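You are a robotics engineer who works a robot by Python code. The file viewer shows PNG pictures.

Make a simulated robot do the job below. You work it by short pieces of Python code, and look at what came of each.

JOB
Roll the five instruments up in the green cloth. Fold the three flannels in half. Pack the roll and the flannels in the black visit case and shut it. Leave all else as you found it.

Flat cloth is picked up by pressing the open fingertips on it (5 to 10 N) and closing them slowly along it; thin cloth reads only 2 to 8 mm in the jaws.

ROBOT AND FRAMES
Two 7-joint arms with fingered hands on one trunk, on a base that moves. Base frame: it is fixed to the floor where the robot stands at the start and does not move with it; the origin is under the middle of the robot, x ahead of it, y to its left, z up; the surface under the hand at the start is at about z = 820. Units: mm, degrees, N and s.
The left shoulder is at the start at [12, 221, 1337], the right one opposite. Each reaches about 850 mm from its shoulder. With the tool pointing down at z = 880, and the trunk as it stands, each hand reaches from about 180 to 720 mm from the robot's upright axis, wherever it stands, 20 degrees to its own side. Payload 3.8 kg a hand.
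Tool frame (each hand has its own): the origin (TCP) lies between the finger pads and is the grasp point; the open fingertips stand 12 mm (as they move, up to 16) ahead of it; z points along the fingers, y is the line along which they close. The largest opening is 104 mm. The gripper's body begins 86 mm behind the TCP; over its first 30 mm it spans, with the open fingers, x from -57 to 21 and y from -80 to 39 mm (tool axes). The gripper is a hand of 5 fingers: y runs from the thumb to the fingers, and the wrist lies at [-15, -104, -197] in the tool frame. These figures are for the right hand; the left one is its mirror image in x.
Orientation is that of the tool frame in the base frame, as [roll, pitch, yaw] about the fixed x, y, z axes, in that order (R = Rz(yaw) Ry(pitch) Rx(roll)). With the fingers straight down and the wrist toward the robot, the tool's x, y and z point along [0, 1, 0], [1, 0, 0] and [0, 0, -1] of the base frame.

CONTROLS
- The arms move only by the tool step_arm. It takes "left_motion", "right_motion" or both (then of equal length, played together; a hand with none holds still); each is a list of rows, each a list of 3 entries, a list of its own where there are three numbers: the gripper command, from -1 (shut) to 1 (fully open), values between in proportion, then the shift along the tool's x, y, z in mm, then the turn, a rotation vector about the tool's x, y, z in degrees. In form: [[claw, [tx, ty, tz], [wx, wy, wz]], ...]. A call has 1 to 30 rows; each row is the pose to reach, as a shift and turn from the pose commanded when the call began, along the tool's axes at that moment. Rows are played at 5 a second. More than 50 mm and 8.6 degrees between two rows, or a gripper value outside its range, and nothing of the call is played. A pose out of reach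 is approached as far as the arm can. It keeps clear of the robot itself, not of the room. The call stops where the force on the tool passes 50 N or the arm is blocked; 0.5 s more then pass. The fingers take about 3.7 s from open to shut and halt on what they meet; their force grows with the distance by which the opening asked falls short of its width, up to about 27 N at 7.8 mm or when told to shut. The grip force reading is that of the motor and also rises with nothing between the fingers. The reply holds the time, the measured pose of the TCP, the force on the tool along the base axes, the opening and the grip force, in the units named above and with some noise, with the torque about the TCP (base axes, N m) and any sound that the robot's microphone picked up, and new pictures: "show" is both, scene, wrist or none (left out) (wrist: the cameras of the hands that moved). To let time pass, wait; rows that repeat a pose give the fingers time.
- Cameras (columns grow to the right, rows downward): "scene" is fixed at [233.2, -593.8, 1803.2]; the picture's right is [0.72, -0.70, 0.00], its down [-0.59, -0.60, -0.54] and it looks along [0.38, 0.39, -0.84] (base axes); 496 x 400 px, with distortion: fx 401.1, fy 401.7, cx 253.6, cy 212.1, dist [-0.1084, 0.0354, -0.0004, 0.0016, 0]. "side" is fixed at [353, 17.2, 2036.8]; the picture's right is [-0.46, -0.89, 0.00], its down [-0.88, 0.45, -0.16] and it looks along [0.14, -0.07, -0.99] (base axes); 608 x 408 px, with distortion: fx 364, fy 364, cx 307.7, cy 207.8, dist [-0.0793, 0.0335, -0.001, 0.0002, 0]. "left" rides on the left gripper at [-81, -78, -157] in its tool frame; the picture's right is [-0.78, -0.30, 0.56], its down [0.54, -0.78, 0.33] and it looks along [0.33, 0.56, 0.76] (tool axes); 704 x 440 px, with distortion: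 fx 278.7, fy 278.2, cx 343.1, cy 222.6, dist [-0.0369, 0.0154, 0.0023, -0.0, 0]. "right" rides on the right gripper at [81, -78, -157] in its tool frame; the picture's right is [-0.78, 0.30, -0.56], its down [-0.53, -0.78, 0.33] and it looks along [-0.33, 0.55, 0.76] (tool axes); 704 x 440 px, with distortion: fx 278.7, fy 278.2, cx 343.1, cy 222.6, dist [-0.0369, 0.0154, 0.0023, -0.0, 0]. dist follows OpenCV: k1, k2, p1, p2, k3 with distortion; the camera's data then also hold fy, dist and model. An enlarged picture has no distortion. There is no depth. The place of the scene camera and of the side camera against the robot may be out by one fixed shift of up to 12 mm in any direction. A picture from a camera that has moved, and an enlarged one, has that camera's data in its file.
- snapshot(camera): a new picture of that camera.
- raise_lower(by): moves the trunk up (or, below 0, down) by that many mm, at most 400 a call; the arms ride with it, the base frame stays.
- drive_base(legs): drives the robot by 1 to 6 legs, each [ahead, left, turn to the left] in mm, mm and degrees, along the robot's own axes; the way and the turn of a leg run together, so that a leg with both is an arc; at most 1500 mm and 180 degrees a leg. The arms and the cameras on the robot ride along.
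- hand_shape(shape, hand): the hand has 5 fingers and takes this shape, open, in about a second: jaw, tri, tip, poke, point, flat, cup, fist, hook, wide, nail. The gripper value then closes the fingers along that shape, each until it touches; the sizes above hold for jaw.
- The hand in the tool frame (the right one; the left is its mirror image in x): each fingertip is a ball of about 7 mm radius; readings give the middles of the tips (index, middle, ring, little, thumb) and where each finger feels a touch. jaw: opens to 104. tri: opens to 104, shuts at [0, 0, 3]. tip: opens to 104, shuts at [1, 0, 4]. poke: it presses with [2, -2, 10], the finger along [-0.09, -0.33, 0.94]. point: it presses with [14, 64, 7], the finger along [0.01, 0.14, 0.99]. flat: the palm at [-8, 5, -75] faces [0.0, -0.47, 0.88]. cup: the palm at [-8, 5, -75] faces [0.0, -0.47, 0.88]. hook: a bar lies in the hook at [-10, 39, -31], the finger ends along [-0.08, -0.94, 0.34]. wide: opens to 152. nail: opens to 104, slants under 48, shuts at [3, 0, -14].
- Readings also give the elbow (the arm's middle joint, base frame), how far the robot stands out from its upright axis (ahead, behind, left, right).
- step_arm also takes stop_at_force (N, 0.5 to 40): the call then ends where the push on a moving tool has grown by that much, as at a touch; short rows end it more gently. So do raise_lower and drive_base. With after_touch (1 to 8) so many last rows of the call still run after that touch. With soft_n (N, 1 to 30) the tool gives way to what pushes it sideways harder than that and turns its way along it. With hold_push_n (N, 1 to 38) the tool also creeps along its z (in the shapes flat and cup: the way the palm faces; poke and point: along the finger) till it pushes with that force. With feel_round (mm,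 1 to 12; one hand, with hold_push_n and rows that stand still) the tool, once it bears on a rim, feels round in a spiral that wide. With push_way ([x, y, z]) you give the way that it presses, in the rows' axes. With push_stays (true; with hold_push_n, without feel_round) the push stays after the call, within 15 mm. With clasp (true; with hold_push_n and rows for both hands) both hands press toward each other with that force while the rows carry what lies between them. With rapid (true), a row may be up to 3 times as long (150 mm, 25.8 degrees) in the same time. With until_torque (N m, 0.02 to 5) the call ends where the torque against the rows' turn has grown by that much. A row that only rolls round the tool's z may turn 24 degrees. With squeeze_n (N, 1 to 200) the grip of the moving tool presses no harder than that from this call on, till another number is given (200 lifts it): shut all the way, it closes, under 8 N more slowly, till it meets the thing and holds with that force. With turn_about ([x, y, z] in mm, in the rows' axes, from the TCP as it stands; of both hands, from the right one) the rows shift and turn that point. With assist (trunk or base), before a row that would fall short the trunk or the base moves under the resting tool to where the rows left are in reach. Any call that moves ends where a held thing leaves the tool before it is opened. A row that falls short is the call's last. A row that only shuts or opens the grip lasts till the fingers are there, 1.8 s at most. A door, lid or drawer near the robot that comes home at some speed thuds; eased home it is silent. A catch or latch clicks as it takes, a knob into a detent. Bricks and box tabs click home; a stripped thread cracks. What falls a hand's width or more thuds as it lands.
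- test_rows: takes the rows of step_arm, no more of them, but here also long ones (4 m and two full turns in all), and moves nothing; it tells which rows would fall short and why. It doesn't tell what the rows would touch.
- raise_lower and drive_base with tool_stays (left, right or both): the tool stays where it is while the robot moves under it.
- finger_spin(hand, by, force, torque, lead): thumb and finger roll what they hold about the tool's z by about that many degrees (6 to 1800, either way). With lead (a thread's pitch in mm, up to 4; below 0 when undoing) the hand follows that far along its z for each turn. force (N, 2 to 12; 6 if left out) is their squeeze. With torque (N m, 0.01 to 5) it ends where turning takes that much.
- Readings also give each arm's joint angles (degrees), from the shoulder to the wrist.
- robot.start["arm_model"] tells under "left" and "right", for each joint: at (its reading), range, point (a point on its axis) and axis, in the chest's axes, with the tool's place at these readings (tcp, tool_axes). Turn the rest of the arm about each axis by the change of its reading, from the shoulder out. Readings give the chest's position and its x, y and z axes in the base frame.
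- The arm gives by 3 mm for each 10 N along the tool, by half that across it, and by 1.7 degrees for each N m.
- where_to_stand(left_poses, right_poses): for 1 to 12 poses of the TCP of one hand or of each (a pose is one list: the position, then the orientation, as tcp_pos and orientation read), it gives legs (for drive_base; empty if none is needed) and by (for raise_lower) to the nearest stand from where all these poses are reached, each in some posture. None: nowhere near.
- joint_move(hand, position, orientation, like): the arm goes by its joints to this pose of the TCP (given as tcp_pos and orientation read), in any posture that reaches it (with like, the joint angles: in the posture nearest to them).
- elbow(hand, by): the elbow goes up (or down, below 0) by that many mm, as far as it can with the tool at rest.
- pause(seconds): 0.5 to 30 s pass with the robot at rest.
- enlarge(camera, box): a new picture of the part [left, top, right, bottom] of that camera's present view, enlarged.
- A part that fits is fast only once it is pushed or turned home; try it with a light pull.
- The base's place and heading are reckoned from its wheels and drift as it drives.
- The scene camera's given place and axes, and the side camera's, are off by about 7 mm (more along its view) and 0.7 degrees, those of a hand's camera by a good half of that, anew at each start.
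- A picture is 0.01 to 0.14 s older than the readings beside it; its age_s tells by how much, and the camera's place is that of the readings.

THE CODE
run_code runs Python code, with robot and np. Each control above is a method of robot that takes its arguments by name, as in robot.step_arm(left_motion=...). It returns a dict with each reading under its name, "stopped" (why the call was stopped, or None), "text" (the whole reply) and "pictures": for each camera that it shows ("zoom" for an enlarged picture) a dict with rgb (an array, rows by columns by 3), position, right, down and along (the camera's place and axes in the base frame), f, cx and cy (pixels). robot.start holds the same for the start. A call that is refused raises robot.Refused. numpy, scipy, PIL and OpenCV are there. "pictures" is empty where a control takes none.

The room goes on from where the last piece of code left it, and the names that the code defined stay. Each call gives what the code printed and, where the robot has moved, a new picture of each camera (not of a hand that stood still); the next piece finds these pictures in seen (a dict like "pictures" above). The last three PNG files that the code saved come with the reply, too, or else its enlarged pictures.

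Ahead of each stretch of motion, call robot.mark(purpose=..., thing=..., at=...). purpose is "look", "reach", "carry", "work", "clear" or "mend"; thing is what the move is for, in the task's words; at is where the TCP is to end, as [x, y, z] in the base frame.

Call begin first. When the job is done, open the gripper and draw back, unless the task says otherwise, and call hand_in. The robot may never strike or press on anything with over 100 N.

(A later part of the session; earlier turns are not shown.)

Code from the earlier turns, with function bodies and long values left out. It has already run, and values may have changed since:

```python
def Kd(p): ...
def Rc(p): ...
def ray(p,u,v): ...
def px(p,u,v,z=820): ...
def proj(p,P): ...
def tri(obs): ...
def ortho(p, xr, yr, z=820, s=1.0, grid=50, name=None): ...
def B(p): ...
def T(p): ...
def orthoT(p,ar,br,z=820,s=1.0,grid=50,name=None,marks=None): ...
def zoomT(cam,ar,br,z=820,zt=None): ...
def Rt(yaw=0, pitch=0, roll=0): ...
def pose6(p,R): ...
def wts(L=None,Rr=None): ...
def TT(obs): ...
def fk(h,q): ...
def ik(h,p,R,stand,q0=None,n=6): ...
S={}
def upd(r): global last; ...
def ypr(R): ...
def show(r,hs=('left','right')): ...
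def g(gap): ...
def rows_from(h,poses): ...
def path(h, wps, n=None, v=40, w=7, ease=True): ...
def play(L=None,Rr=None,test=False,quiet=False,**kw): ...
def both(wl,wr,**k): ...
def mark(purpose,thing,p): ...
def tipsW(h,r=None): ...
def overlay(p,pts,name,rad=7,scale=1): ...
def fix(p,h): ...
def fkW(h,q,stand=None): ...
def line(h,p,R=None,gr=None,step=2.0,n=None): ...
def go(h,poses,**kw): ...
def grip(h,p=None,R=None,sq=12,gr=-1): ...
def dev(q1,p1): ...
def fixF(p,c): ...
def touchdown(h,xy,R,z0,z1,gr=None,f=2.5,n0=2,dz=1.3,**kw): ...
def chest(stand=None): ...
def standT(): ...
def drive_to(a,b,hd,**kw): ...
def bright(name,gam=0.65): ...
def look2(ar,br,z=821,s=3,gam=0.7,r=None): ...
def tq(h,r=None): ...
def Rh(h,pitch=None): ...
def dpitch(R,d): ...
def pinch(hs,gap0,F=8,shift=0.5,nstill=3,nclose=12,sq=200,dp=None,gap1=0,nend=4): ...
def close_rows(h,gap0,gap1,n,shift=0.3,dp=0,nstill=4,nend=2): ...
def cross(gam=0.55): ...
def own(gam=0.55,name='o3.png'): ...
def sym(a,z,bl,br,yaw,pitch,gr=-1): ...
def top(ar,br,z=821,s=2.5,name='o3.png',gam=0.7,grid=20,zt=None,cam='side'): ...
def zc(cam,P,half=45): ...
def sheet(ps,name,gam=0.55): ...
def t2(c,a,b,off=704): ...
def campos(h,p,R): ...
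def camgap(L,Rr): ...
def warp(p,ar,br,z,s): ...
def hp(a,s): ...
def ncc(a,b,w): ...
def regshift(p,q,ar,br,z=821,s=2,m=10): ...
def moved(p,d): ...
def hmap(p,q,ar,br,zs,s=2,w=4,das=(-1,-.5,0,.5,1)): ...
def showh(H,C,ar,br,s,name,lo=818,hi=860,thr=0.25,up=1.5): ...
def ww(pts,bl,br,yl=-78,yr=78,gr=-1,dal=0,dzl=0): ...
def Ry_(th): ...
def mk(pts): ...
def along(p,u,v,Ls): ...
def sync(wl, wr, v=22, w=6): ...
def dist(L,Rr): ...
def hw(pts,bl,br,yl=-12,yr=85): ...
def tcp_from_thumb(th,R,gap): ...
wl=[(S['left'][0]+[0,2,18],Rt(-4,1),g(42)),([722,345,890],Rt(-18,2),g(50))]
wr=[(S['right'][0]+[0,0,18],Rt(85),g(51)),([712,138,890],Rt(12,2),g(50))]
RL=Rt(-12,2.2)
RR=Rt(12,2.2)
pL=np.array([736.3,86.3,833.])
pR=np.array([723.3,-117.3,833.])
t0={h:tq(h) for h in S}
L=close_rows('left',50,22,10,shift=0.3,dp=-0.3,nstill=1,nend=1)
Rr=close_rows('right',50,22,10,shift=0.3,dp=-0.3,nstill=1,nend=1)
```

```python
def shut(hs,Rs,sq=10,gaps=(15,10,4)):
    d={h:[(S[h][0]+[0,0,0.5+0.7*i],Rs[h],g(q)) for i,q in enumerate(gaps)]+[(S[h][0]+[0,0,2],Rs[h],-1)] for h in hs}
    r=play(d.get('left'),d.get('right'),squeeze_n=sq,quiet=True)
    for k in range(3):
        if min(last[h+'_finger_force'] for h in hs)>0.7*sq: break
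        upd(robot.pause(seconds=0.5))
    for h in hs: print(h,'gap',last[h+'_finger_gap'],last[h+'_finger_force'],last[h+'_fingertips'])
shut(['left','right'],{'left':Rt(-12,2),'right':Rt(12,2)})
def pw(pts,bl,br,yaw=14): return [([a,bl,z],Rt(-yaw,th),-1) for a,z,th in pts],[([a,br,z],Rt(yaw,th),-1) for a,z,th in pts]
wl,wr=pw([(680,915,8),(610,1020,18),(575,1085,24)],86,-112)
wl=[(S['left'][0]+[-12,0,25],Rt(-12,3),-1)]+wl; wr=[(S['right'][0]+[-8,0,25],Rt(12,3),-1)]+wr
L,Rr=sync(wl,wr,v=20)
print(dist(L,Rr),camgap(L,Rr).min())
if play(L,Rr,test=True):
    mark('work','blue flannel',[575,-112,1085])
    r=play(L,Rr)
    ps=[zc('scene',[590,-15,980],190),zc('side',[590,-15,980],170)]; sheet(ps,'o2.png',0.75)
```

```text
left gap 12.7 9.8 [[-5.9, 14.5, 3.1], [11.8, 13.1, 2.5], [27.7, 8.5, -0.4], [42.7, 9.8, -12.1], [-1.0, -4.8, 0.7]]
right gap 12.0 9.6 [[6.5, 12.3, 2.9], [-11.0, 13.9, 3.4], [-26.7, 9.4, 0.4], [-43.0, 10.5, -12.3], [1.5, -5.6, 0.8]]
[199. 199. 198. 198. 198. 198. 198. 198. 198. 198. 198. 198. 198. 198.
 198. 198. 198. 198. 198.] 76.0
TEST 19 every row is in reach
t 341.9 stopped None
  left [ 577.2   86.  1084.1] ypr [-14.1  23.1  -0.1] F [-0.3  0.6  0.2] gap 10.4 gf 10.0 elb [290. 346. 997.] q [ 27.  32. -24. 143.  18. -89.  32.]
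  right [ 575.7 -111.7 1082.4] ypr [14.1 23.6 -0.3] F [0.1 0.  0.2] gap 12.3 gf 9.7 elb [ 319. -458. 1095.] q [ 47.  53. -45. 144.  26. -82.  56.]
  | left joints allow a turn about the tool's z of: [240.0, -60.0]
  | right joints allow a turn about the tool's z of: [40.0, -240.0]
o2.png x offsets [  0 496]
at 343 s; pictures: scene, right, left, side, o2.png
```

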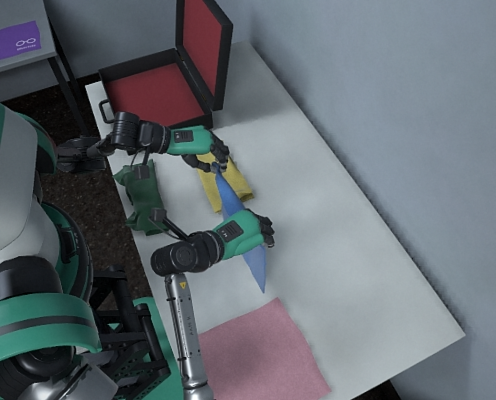

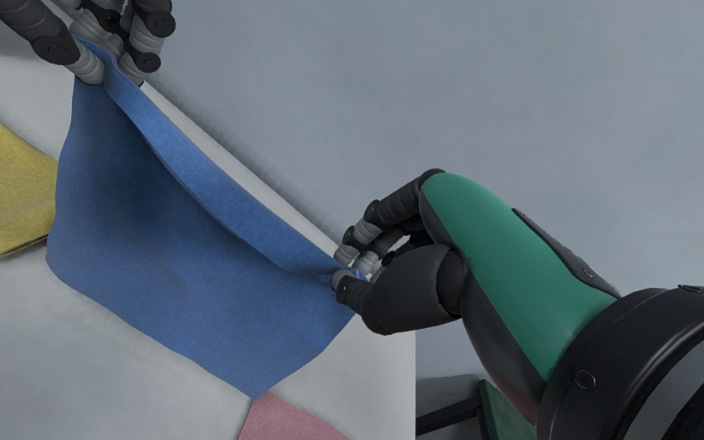

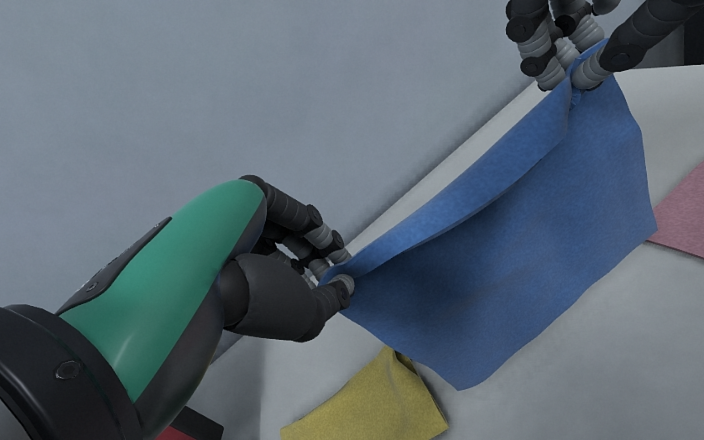

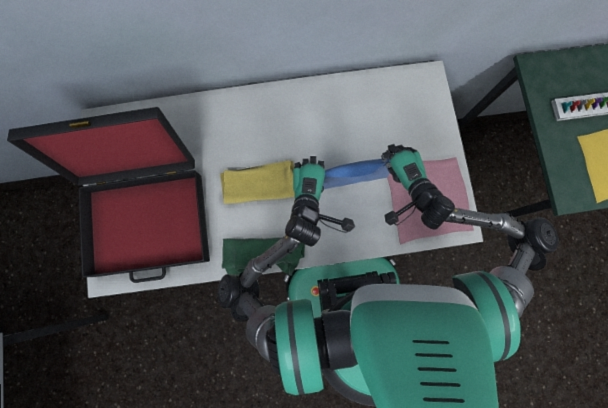

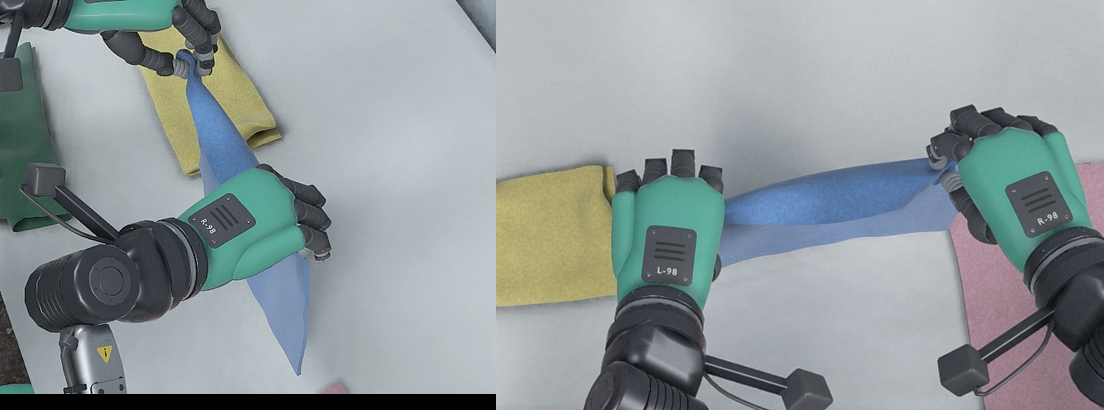

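```python
pr=fix(seen['right'],'right'); pl=fix(seen['left'],'left')
cl=TT([(pr,47,262),(pl,461,390)]); cr=TT([(pr,254,399),(pl,656,231)]); print(cl,cr)
zt=1083-(min(cl[0][2],cr[0][2])-822); print('touch at',zt)
wl,wr=pw([(580,zt+6,20),(606,zt-22,16),(665,zt-70,10),(722,zt-108,5)],87,-111,yaw=15)
L,Rr=sync(wl,wr,v=16)
print(dist(L,Rr),camgap(L,Rr).min())
if 1030<zt<1065 and play(L,Rr,test=True):
    mark('work','blue flannel',wr[-1][0])
    r=play(L,Rr)
    look2((520,760),(-190,160),z=824,s=2.6,gam=0.8)
    ps=[zc('scene',[660,-15,870],170),zc('side',[660,-15,870],170)]; sheet(ps,'o3.png',0.75)
```

```text
(array([590., 105., 829.]), [2.8, 2.3]) (array([ 594., -167.,  848.]), [1.0, 1.1])
touch at 1076.0
[198. 198. 198. 198. 198. 198. 198. 198. 198. 198. 198. 198. 198. 198.
 198.] 89.0
at 343 s; pictures: none, as the robot has not moved
```

```python
print(TT([(pr,254,399),(ps[0],298,374)]),TT([(pl,656,231),(ps[0],298,374)]))
print(TT([(pr,47,262),(ps[0],205,192)]),TT([(pl,461,390),(ps[0],205,192)]))
```

```text
(array([ 577., -160.,  873.]), [3.7, 3.4]) (array([ 581., -158.,  866.]), [8.2, 5.4])
(array([580.,  95., 842.]), [2.9, 2.5]) (array([585., 101., 835.]), [5.7, 4.8])
at 343 s; pictures: none, as the robot has not moved
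```

```python
zt=1049
wl,wr=pw([(582,zt+8,20),(608,zt-22,16),(665,zt-70,10),(722,zt-108,5)],87,-110,yaw=15)
wl=[([p[0],p[1],p[2]+11],R,gr) for p,R,gr in wl]; wr=[([p[0],p[1],p[2]-11],R,gr) for p,R,gr in wr]
L,Rr=sync(wl,wr,v=16)
print(dist(L,Rr),camgap(L,Rr).min())
if play(L,Rr,test=True):
    mark('work','blue flannel',wr[-1][0])
    r=play(L,Rr)
    look2((520,760),(-190,160),z=824,s=2.6,gam=0.8)
    ps=[zc('scene',[660,-15,870],170),zc('side',[660,-15,870],170)]; sheet(ps,'o3.png',0.75)
```

```text
[198. 198. 198. 198. 198. 198. 198. 198. 198. 198. 198. 198. 198. 198.
 198. 198. 198.] 91.0
TEST 17 every row is in reach
t 348.4 stopped None
  left [722.7  86.9 952.2] ypr [-15.1   5.3   0.2] F [-0.3  0.1  0.1] gap 9.7 gf 10.0 elb [ 352.  296. 1013.] q [ 41.  21. -32.  97.  24. -77.  19.]
  right [ 722.4 -109.7  930.9] ypr [15.3  5.2  0.2] F [-0.   0.4  0.1] gap 12.2 gf 10.0 elb [ 374. -382. 1067.] q [ 53.  34. -54.  96.  34. -66.  36.]
  | left joints allow a turn about the tool's z of: [110.0, -110.0]
  | right joints allow a turn about the tool's z of: [90.0, -110.0]
o3.png x offsets [  0 496]
at 348 s; pictures: scene, right, left, side, o1.png, o2.png, o3.png
```

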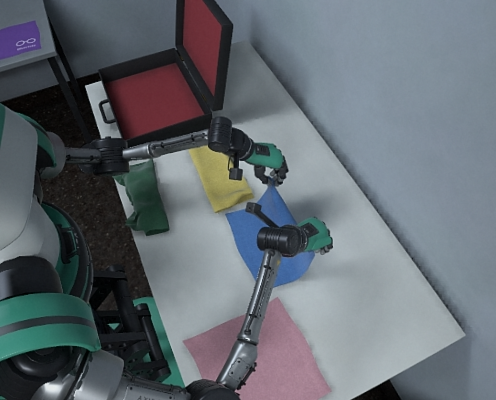

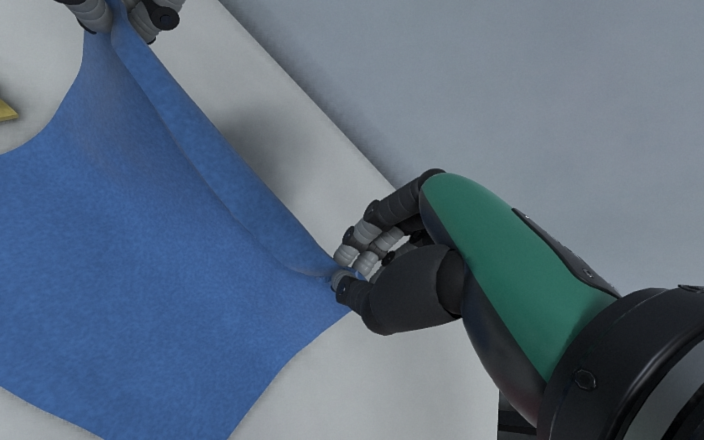

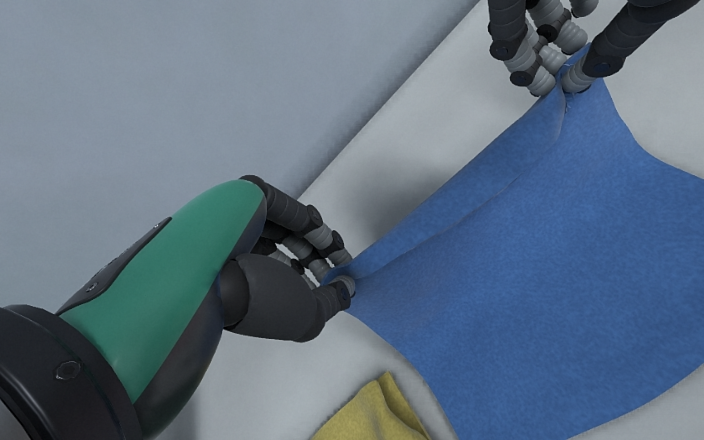

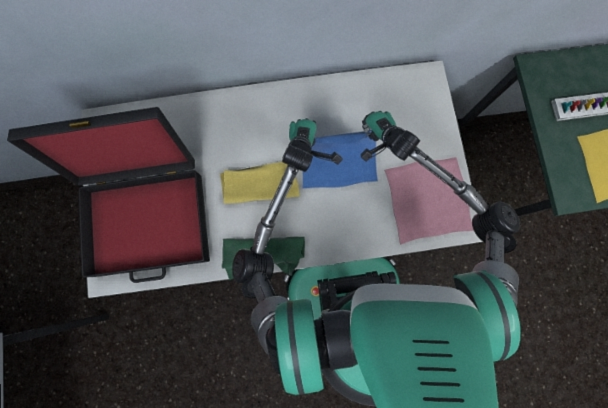

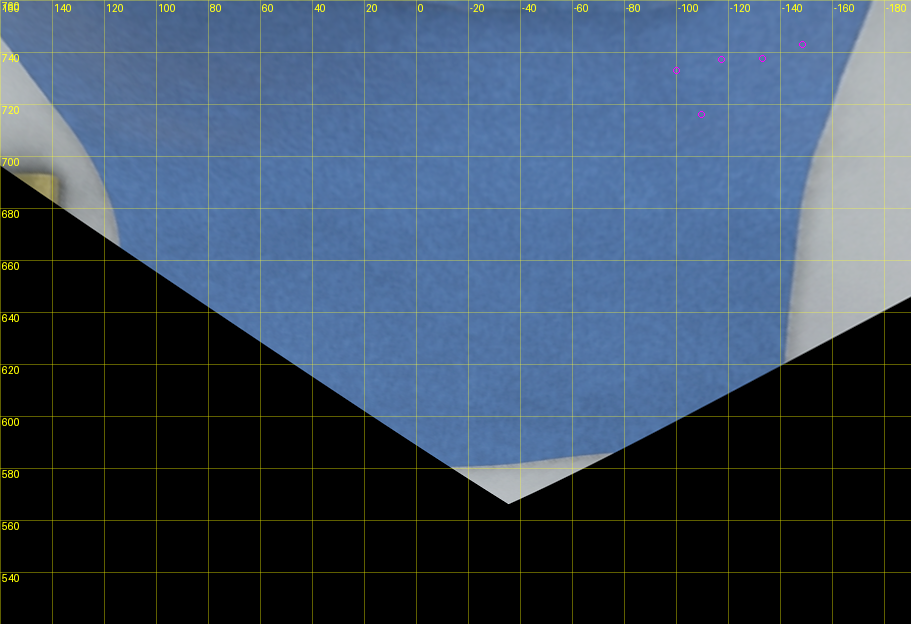

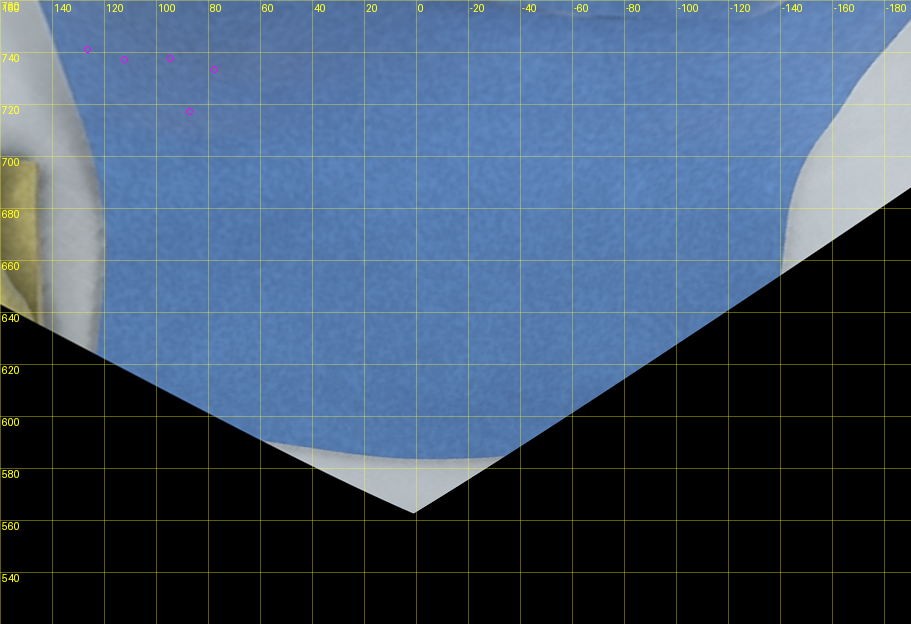

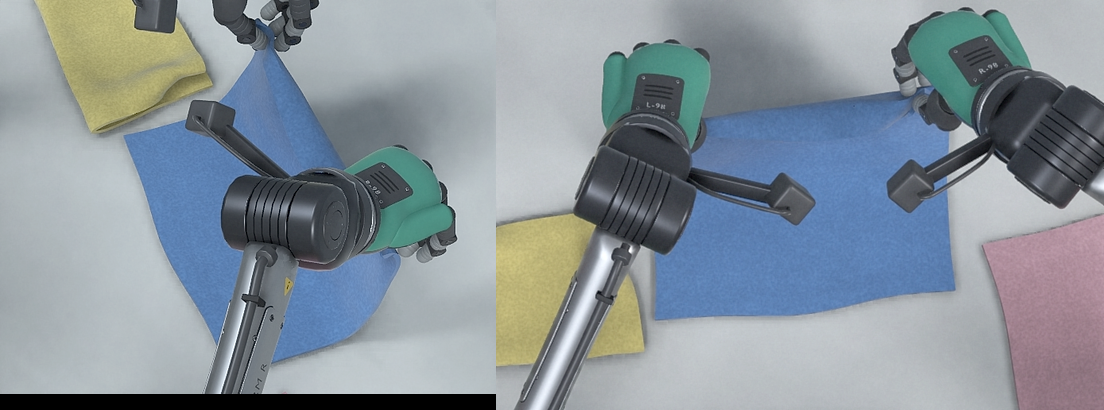

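```python
print(T(px(ps[1],159,320,824)).round(),T(px(ps[1],459,291,824)).round(),T(px(ps[0],124,134,824)).round())
def pw2(pts,bl,br,yaw=15): return [([a,bl,z],Rt(-yaw,th,-ro),-1) for a,z,th,ro in pts],[([a,br,z],Rt(yaw,th,ro),-1) for a,z,th,ro in pts]
wl,wr=pw2([(690,930,-2,2),(640,905,-12,5),(600,878,-20,7)],91,-108,yaw=12)
wl=[([p[0]-d,p[1],p[2]+e],R,gr) for (p,R,gr),d,e in zip(wl,(2,6,10),(8,4,0))]; wr=[([p[0]+d,p[1],p[2]-e],R,gr) for (p,R,gr),d,e in zip(wr,(2,6,8),(8,4,0))]
L,Rr=sync(wl,wr,v=12)
print(dist(L,Rr),camgap(L,Rr).min())
if camgap(L,Rr).min()>62 and play(L,Rr,test=True):
    mark('work','blue flannel',wr[-1][0])
    r=play(L,Rr)
    ps=[zc('scene',[640,-15,850],150),zc('side',[640,-15,850],150)]; sheet(ps,'o3.png',0.75)
```

```text
[593. 118. 824.] [ 581. -141.  824.] [596. 120. 824.]
[198. 199. 199. 200. 200. 200. 200. 200. 200. 200. 200. 200. 200. 200.
 200. 200.] 83.0
TEST 16 every row is in reach
t 352.1 stopped None
  left [589.7  90.5 877.9] ypr [-11.7 -20.1  -7. ] F [ 0.1 -0.5  0.3] gap 10.4 gf 9.9 elb [308. 305. 985.] q [ 30.  23. -30. 105.  33. -96.  27.]
  right [ 607.1 -107.9  877.6] ypr [ 11.7 -20.1   7. ] F [-0.1  0.6  0.3] gap 12.0 gf 9.9 elb [ 358. -388. 1053.] q [ 48.  36. -54. 101.  49. -84.  42.]
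  | left joints allow a turn about the tool's z of: [130.0, -40.0]
  | right joints allow a turn about the tool's z of: [130.0, -120.0]
o3.png x offsets [  0 496]
at 352 s; pictures: scene, right, left, side, o3.png
```

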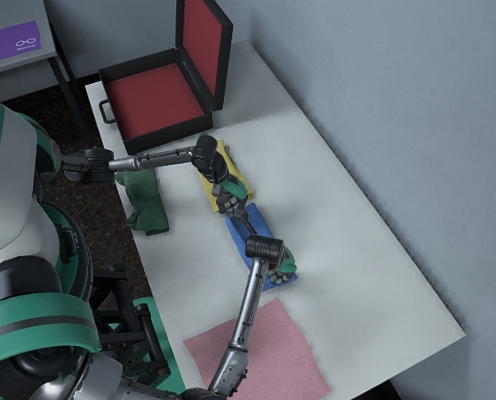

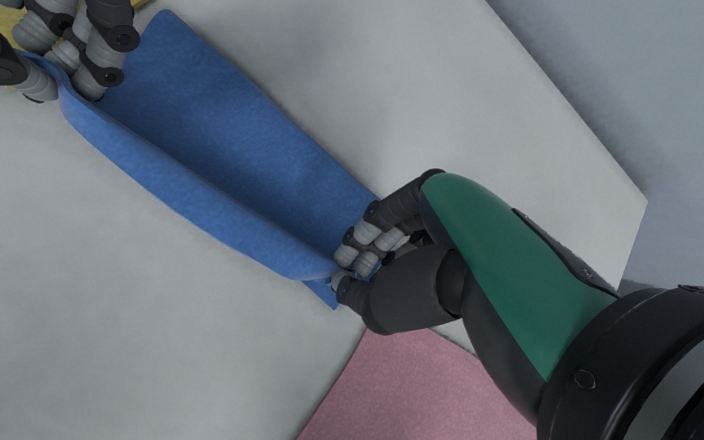

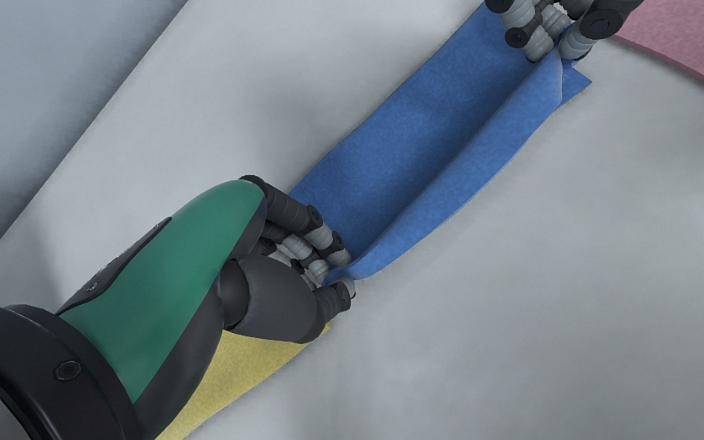

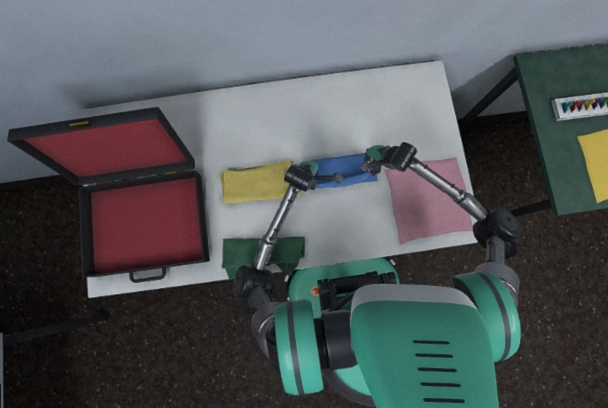

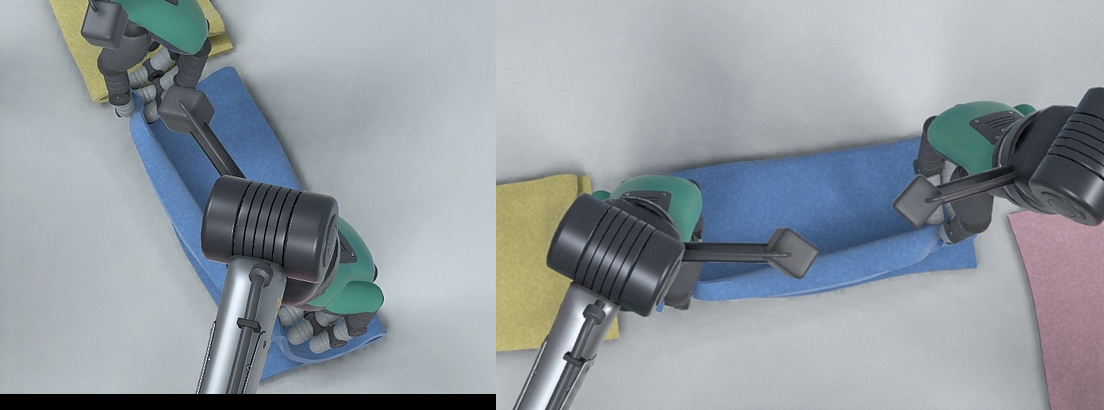

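```python
print('fold',T(px(ps[1],190,170,830)).round(),T(px(ps[1],300,156,830)).round(),T(px(ps[1],425,138,830)).round())
wl=[([604,91,866],Rt(-12,-20,-7),-1),([614,91,852],Rt(-12,-18,-7),-1)]
wr=[([612,-109,866],Rt(12,-20,7),-1),([616,-109,852],Rt(12,-18,7),-1)]
L,Rr=sync(wl,wr,v=6)
mark('work','blue flannel',wr[-1][0])
r=play(L,Rr)
look2((550,740),(-170,150),z=828,s=3,gam=0.8)
ps=[zc('scene',[640,-15,850],150),zc('side',[640,-15,850],150)]; sheet(ps,'o3.png',0.75)
```

```text
fold [686.  63. 830.] [685. -20. 830.] [ 686. -116.  830.]
t 354.1 stopped None
  left [613.7  91.1 851.9] ypr [-12.3 -18.1  -7. ] F [ 0.  -0.6  0.6] gap 10.4 gf 10.7 elb [309. 300. 984.] q [ 30.  22. -31.  99.  31. -89.  24.]
  right [ 616.2 -108.8  852. ] ypr [ 11.8 -18.    6.7] F [-0.   1.   0.7] gap 12.0 gf 10.0 elb [ 353. -386. 1046.] q [ 46.  35. -55.  98.  46. -78.  41.]
  | left joints allow a turn about the tool's z of: [110.0, -130.0]
  | right joints allow a turn about the tool's z of: [130.0, -110.0]
o3.png x offsets [  0 496]
at 354 s; pictures: scene, right, left, side, o1.png, o2.png, o3.png
```

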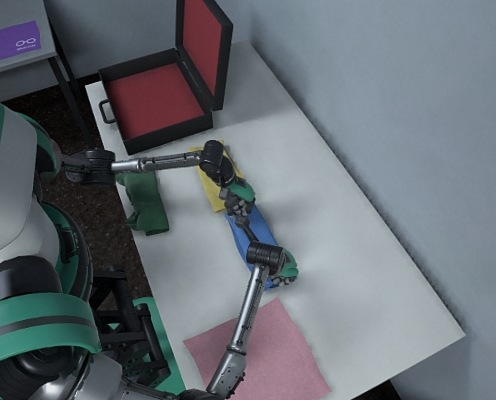

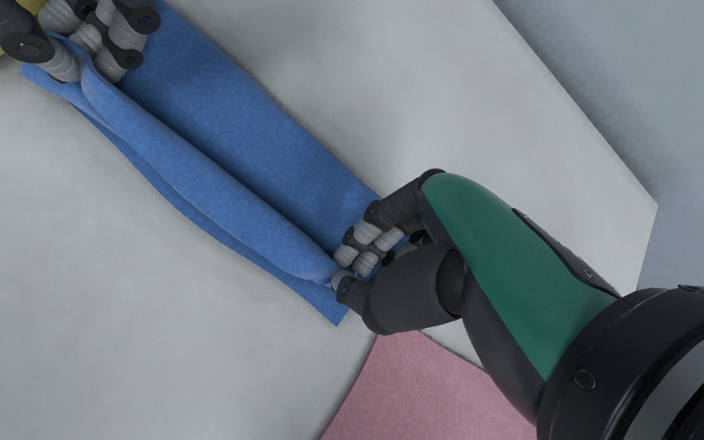

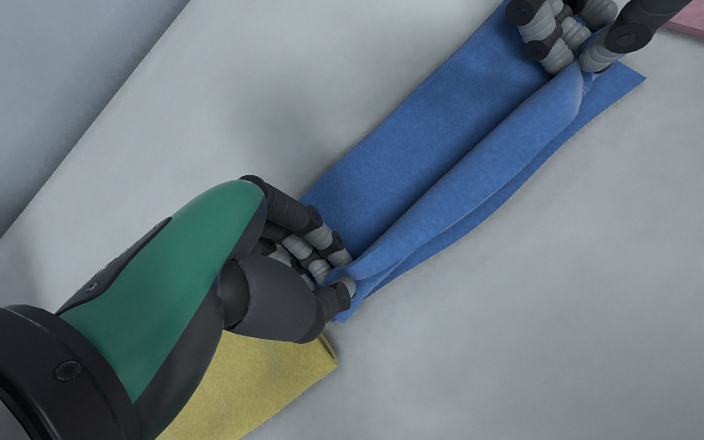

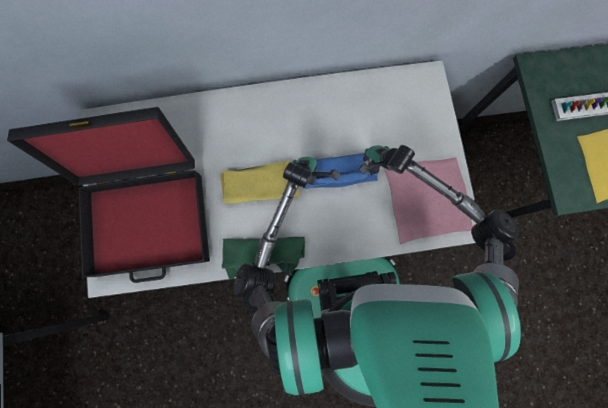

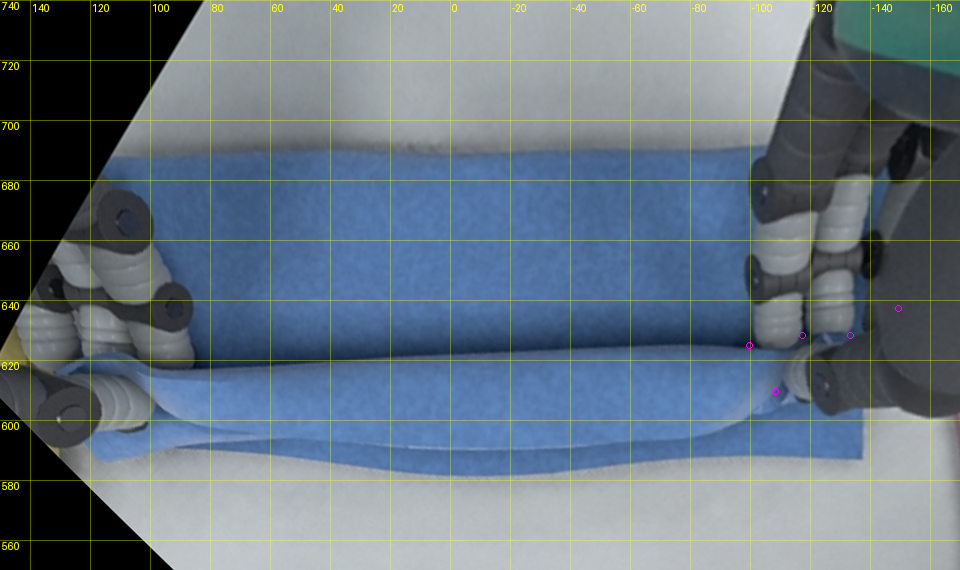

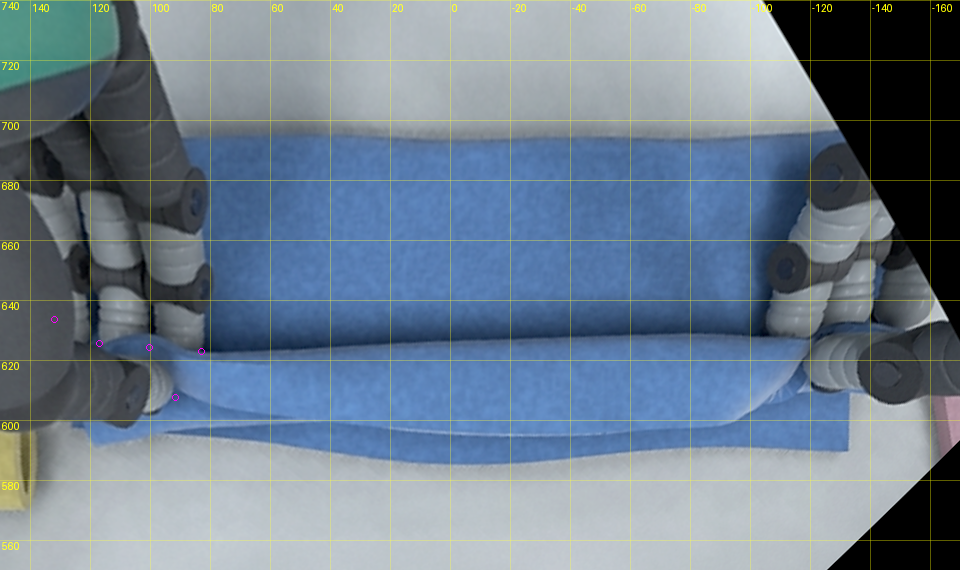

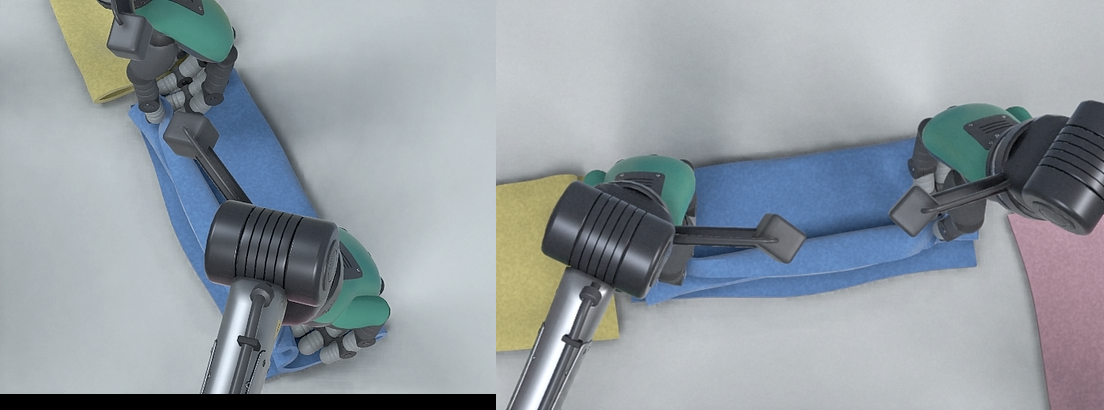

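```python
def arcw(pts,yaw=12,bl=91,br=-109):
    wl=[([a,bl,z],Rt(-yaw,th,-ro),-1) for (a,z),_,th,ro in pts]; wr=[([a,br,z],Rt(yaw,th,ro),-1) for _,(a,z),th,ro in pts]; return wl,wr
def pol(r,ang,c=(707,828)): return (c[0]-r*np.sin(np.radians(ang)),c[1]+r*np.cos(np.radians(ang)))
pts=[((640,892),(642,888),-14,6),((695,922),(697,914),-6,4),((735,928),(735,918),-2,3),(pol(90,5),pol(80,5),-8,4),(pol(89,35),pol(79,33),-16,6),(pol(89,58),pol(79,55),-22,7),(pol(90,72),pol(80,70),-22,7)]
wl,wr=arcw(pts); print([x[0] for x in wl[-2:]],[x[0] for x in wr[-2:]])
L,Rr=sync(wl,wr,v=12)
print(len(L),dist(L,Rr).max(),camgap(L,Rr).min())
if camgap(L,Rr).min()>62 and play(L,Rr,test=True):
    mark('mend','blue flannel',wr[-1][0])
    r=play(L,Rr)
    look2((550,740),(-170,150),z=828,s=3,gam=0.8)
    ps=[zc('scene',[640,-15,850],150),zc('side',[640,-15,850],150)]; sheet(ps,'o3.png',0.75)
```

```text
[[np.float64(631.5237194420781), 91, np.float64(875.1628145167552)], [np.float64(621.4049135334362), 91, np.float64(855.8115294937453)]] [[np.float64(642.2869885011696), -109, np.float64(873.3125384717326)], [np.float64(631.8245903371273), -109, np.float64(855.3616114660535)]]
28 200.0 85.0
TEST 28 every row is in reach
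t 360.1 stopped None
  left [621.7  90.9 856.3] ypr [-12.  -22.2  -7.2] F [ 0.3 -0.3  0.3] gap 10.4 gf 9.9 elb [327. 287. 991.] q [ 34.  19. -31.  93.  33. -93.  23.]
  right [ 632.  -108.4  855.6] ypr [ 12.5 -22.1   7.5] F [-0.   0.4  0.4] gap 12.0 gf 10.2 elb [ 369. -368. 1050.] q [ 49.  31. -54.  90.  50. -82.  36.]
  | left joints allow a turn about the tool's z of: [100.0, -50.0]
  | right joints allow a turn about the tool's z of: [110.0, -100.0]
o3.png x offsets [  0 496]
at 360 s; pictures: scene, right, left, side, o1.png, o2.png, o3.png
```

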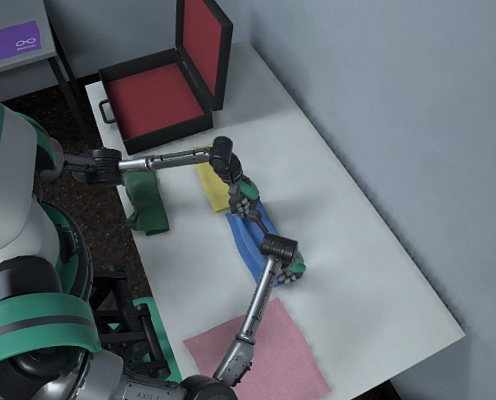

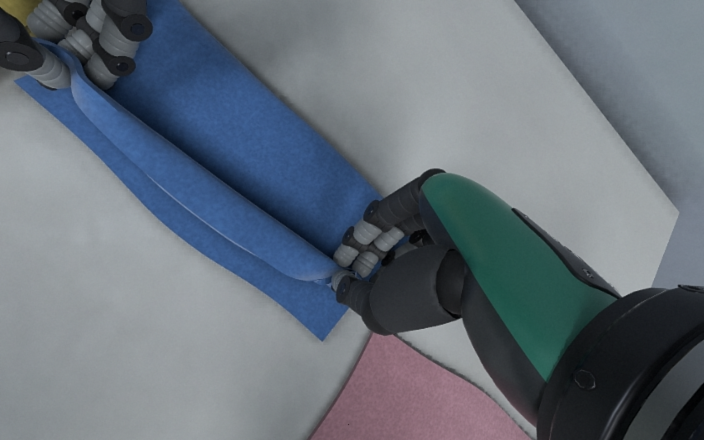

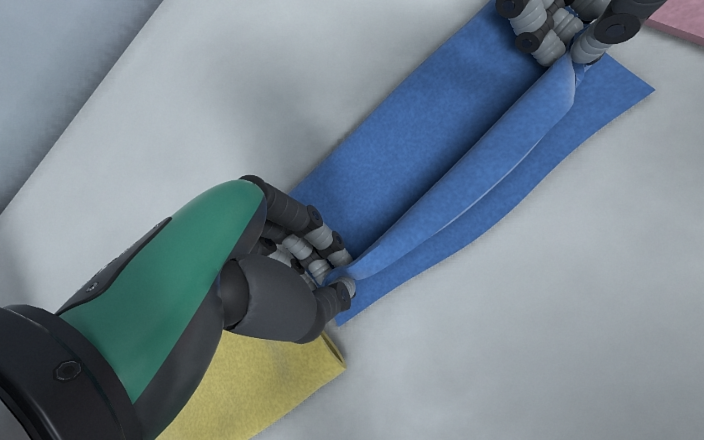

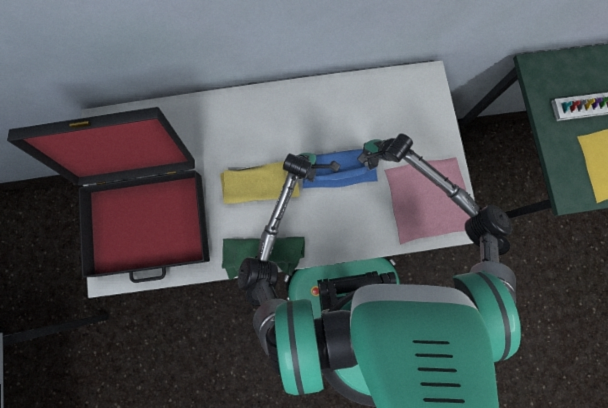

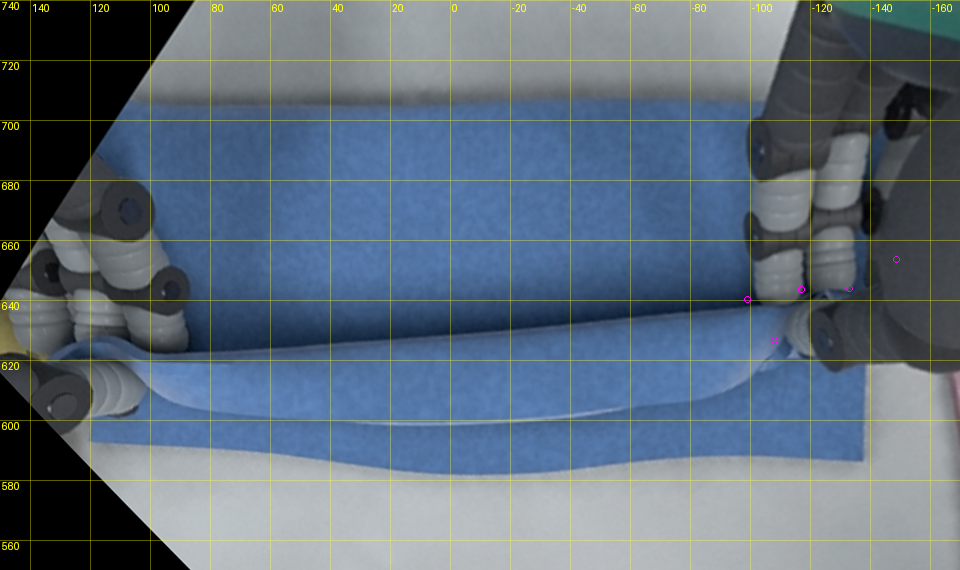

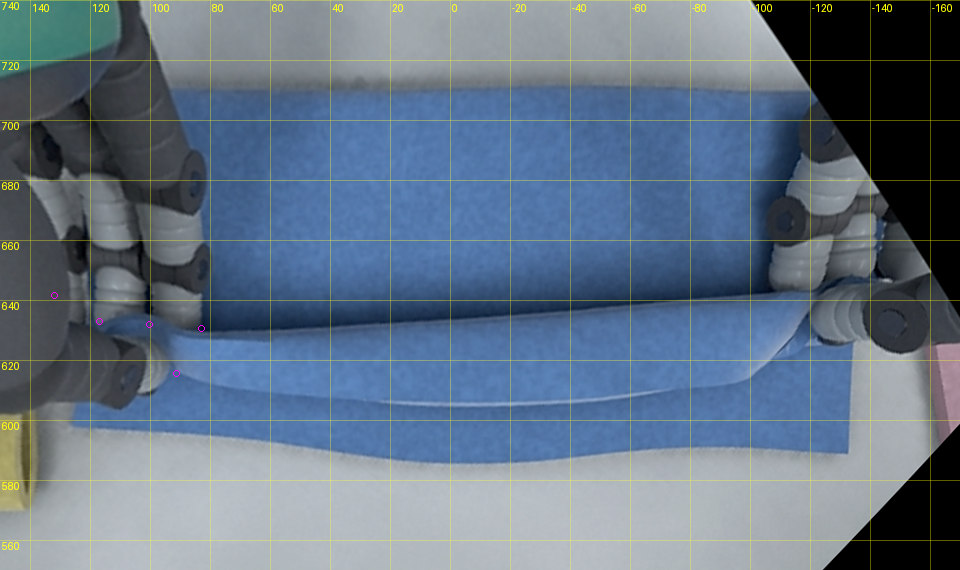

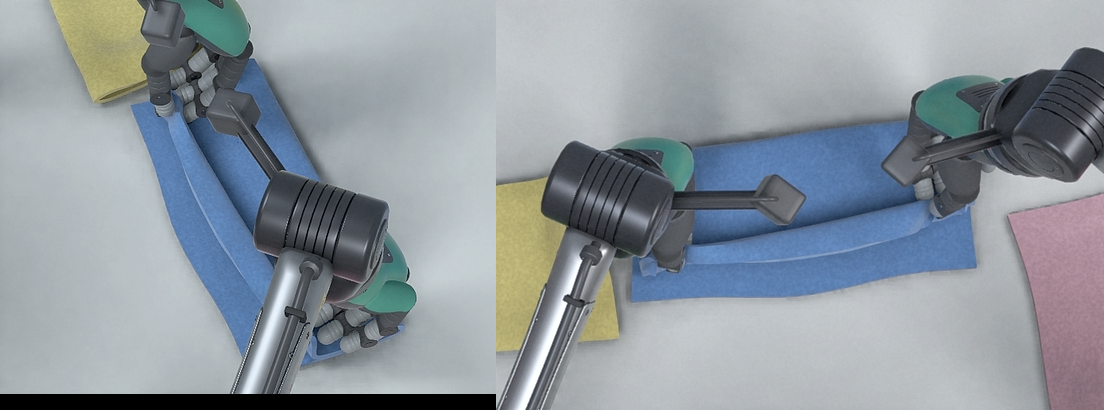

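```python
pl_=np.array([616,91,843.]); pr_=np.array([625,-109,843.])
L=line('left',pl_,Rt(-12,-12,-5),-1,n=4); Rr=line('right',pr_,Rt(12,-12,5),-1,n=4)
mark('work','blue flannel',pr_)
r=play(L,Rr,quiet=True)
L=[];Rr=[]
for k,q in enumerate((16,21,27,33,39,45,51,57)):
    s=max(0,(q-16))*0.5; th=min(0,-12+3*(k+1)); z=-min(3.5,0.9*(k+1)); ro=max(3,5-k)
    L.append((pl_+[-s,0.2*s,z],Rt(-12,th,-ro),g(q))); Rr.append((pr_+[-s,-0.2*s,z],Rt(12,th,ro),g(q)))
for dz in (3,12,26,42,52):
    L.append((L[7][0]+[0,dz/8,dz],L[7][1],g(57))); Rr.append((Rr[7][0]+[0,0,dz],Rr[7][1],g(57)))
print(camgap(L,Rr).min())
mark('clear','blue flannel',Rr[-1][0])
r=play(L,Rr)
look2((550,740),(-170,150),z=828,s=3,gam=0.8)
ps=[zc('scene',[640,-15,850],150),zc('side',[640,-15,850],150)]; sheet(ps,'o3.png',0.75)
```

```text
89.0
t 364.5 stopped None
  left [595.3 102.2 892. ] ypr [-12.2  -0.1  -3. ] F [-0.1  0.4  0.2] gap 54.9 gf 0.0 elb [257. 342. 978.] q [ 19.  31. -29. 120.  22. -80.  29.]
  right [ 604.7 -113.2  891.2] ypr [12.  -0.4  3.2] F [0.  0.2 0.2] gap 57.5 gf 0.1 elb [ 318. -425. 1049.] q [ 40.  44. -54. 118.  30. -72.  49.]
  | left joints allow a turn about the tool's z of: [210.0, -80.0]
  | right joints allow a turn about the tool's z of: [60.0, -210.0]
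o3.png x offsets [  0 496]
at 364 s; pictures: scene, right, left, side, o1.png, o2.png, o3.png
```

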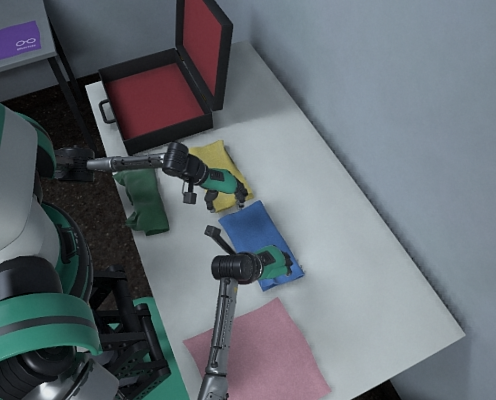

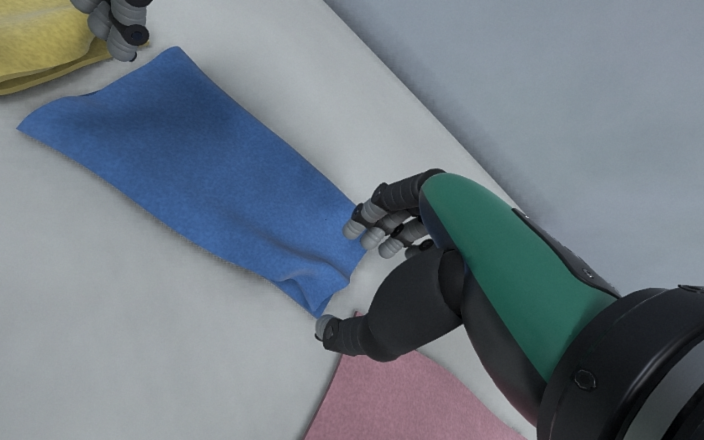

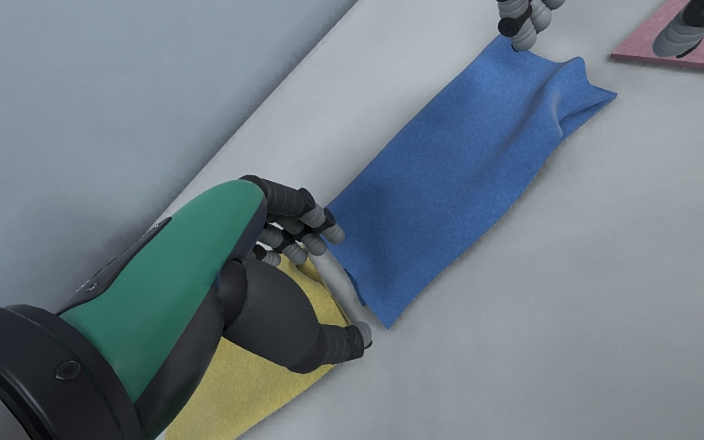

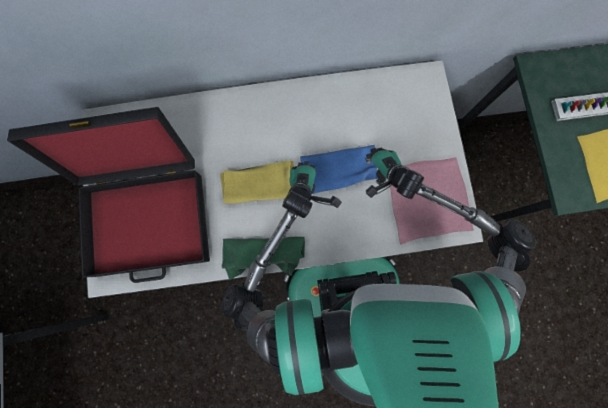

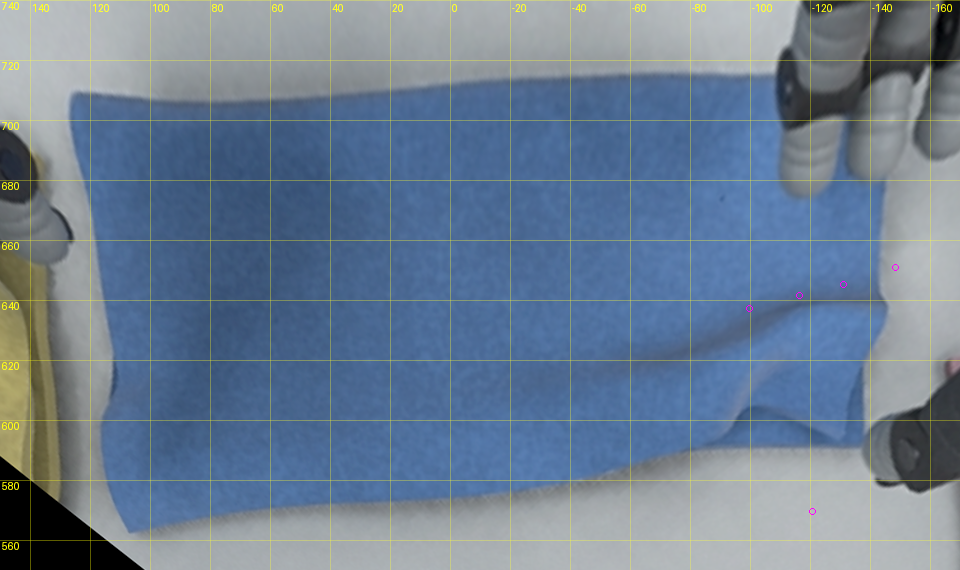

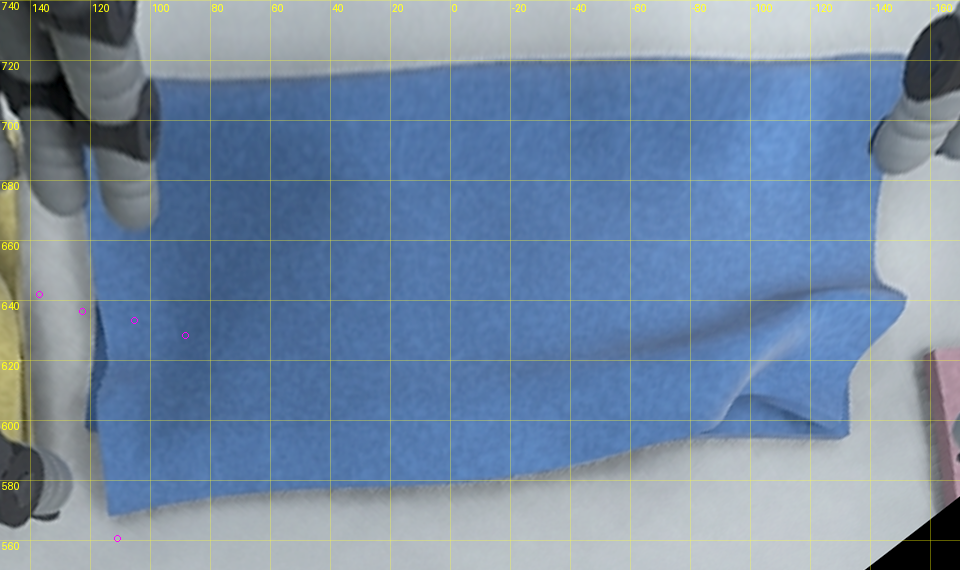

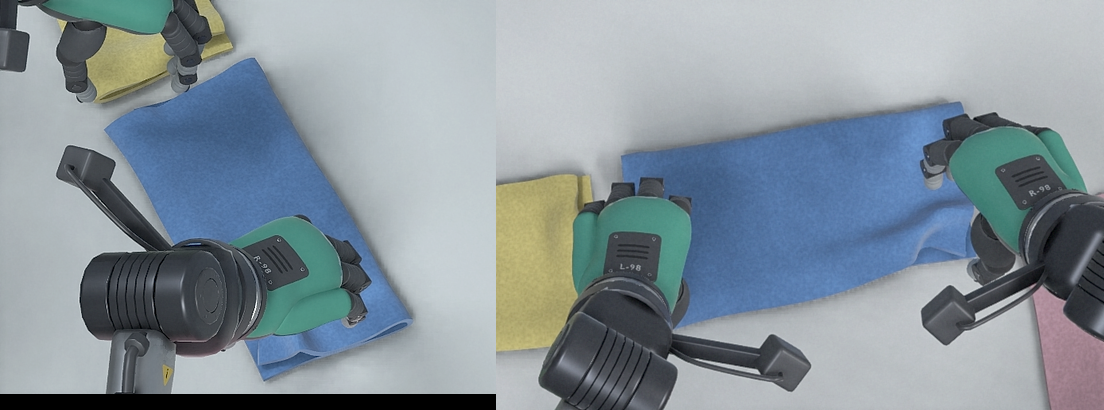

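```python
RL=Rt(-8,4.5); th=np.array([564.5,92,0]); pL=th+RL[:,1]*23.5; pL[2]=834.5
t0={h:tq(h) for h in S}
rows=path('left',[(pL+[0,0,16],RL,g(33)),(pL,RL,g(33))],v=12)
print(pL,camgap(rows,[(*S['right'],0)]).min())
mark('mend','blue flannel, top left corner',pL)
r=go('left',rows,quiet=True)
r=go('left',[(S['left'][0],RL,g(33))]*4,hold_push_n=6)
print(tq('left')-t0['left'])
own(0.8)
```

```text
[587.69956197  88.7395142  834.5       ] 95.0
t 367.6 stopped None
  left [588.7  88.  833.5] ypr [-8.2  5.   0. ] F [-0.9  0.7  6.7] gap 31.2 gf 0.0 elb [225. 330. 963.] q [ 12.  29. -35. 117.   5. -70.  36.]
  | left joints allow a turn about the tool's z of: [220.0, -90.0]
[-0.151  0.004  0.016]
at 368 s; pictures: scene, left, side, o3.png
```

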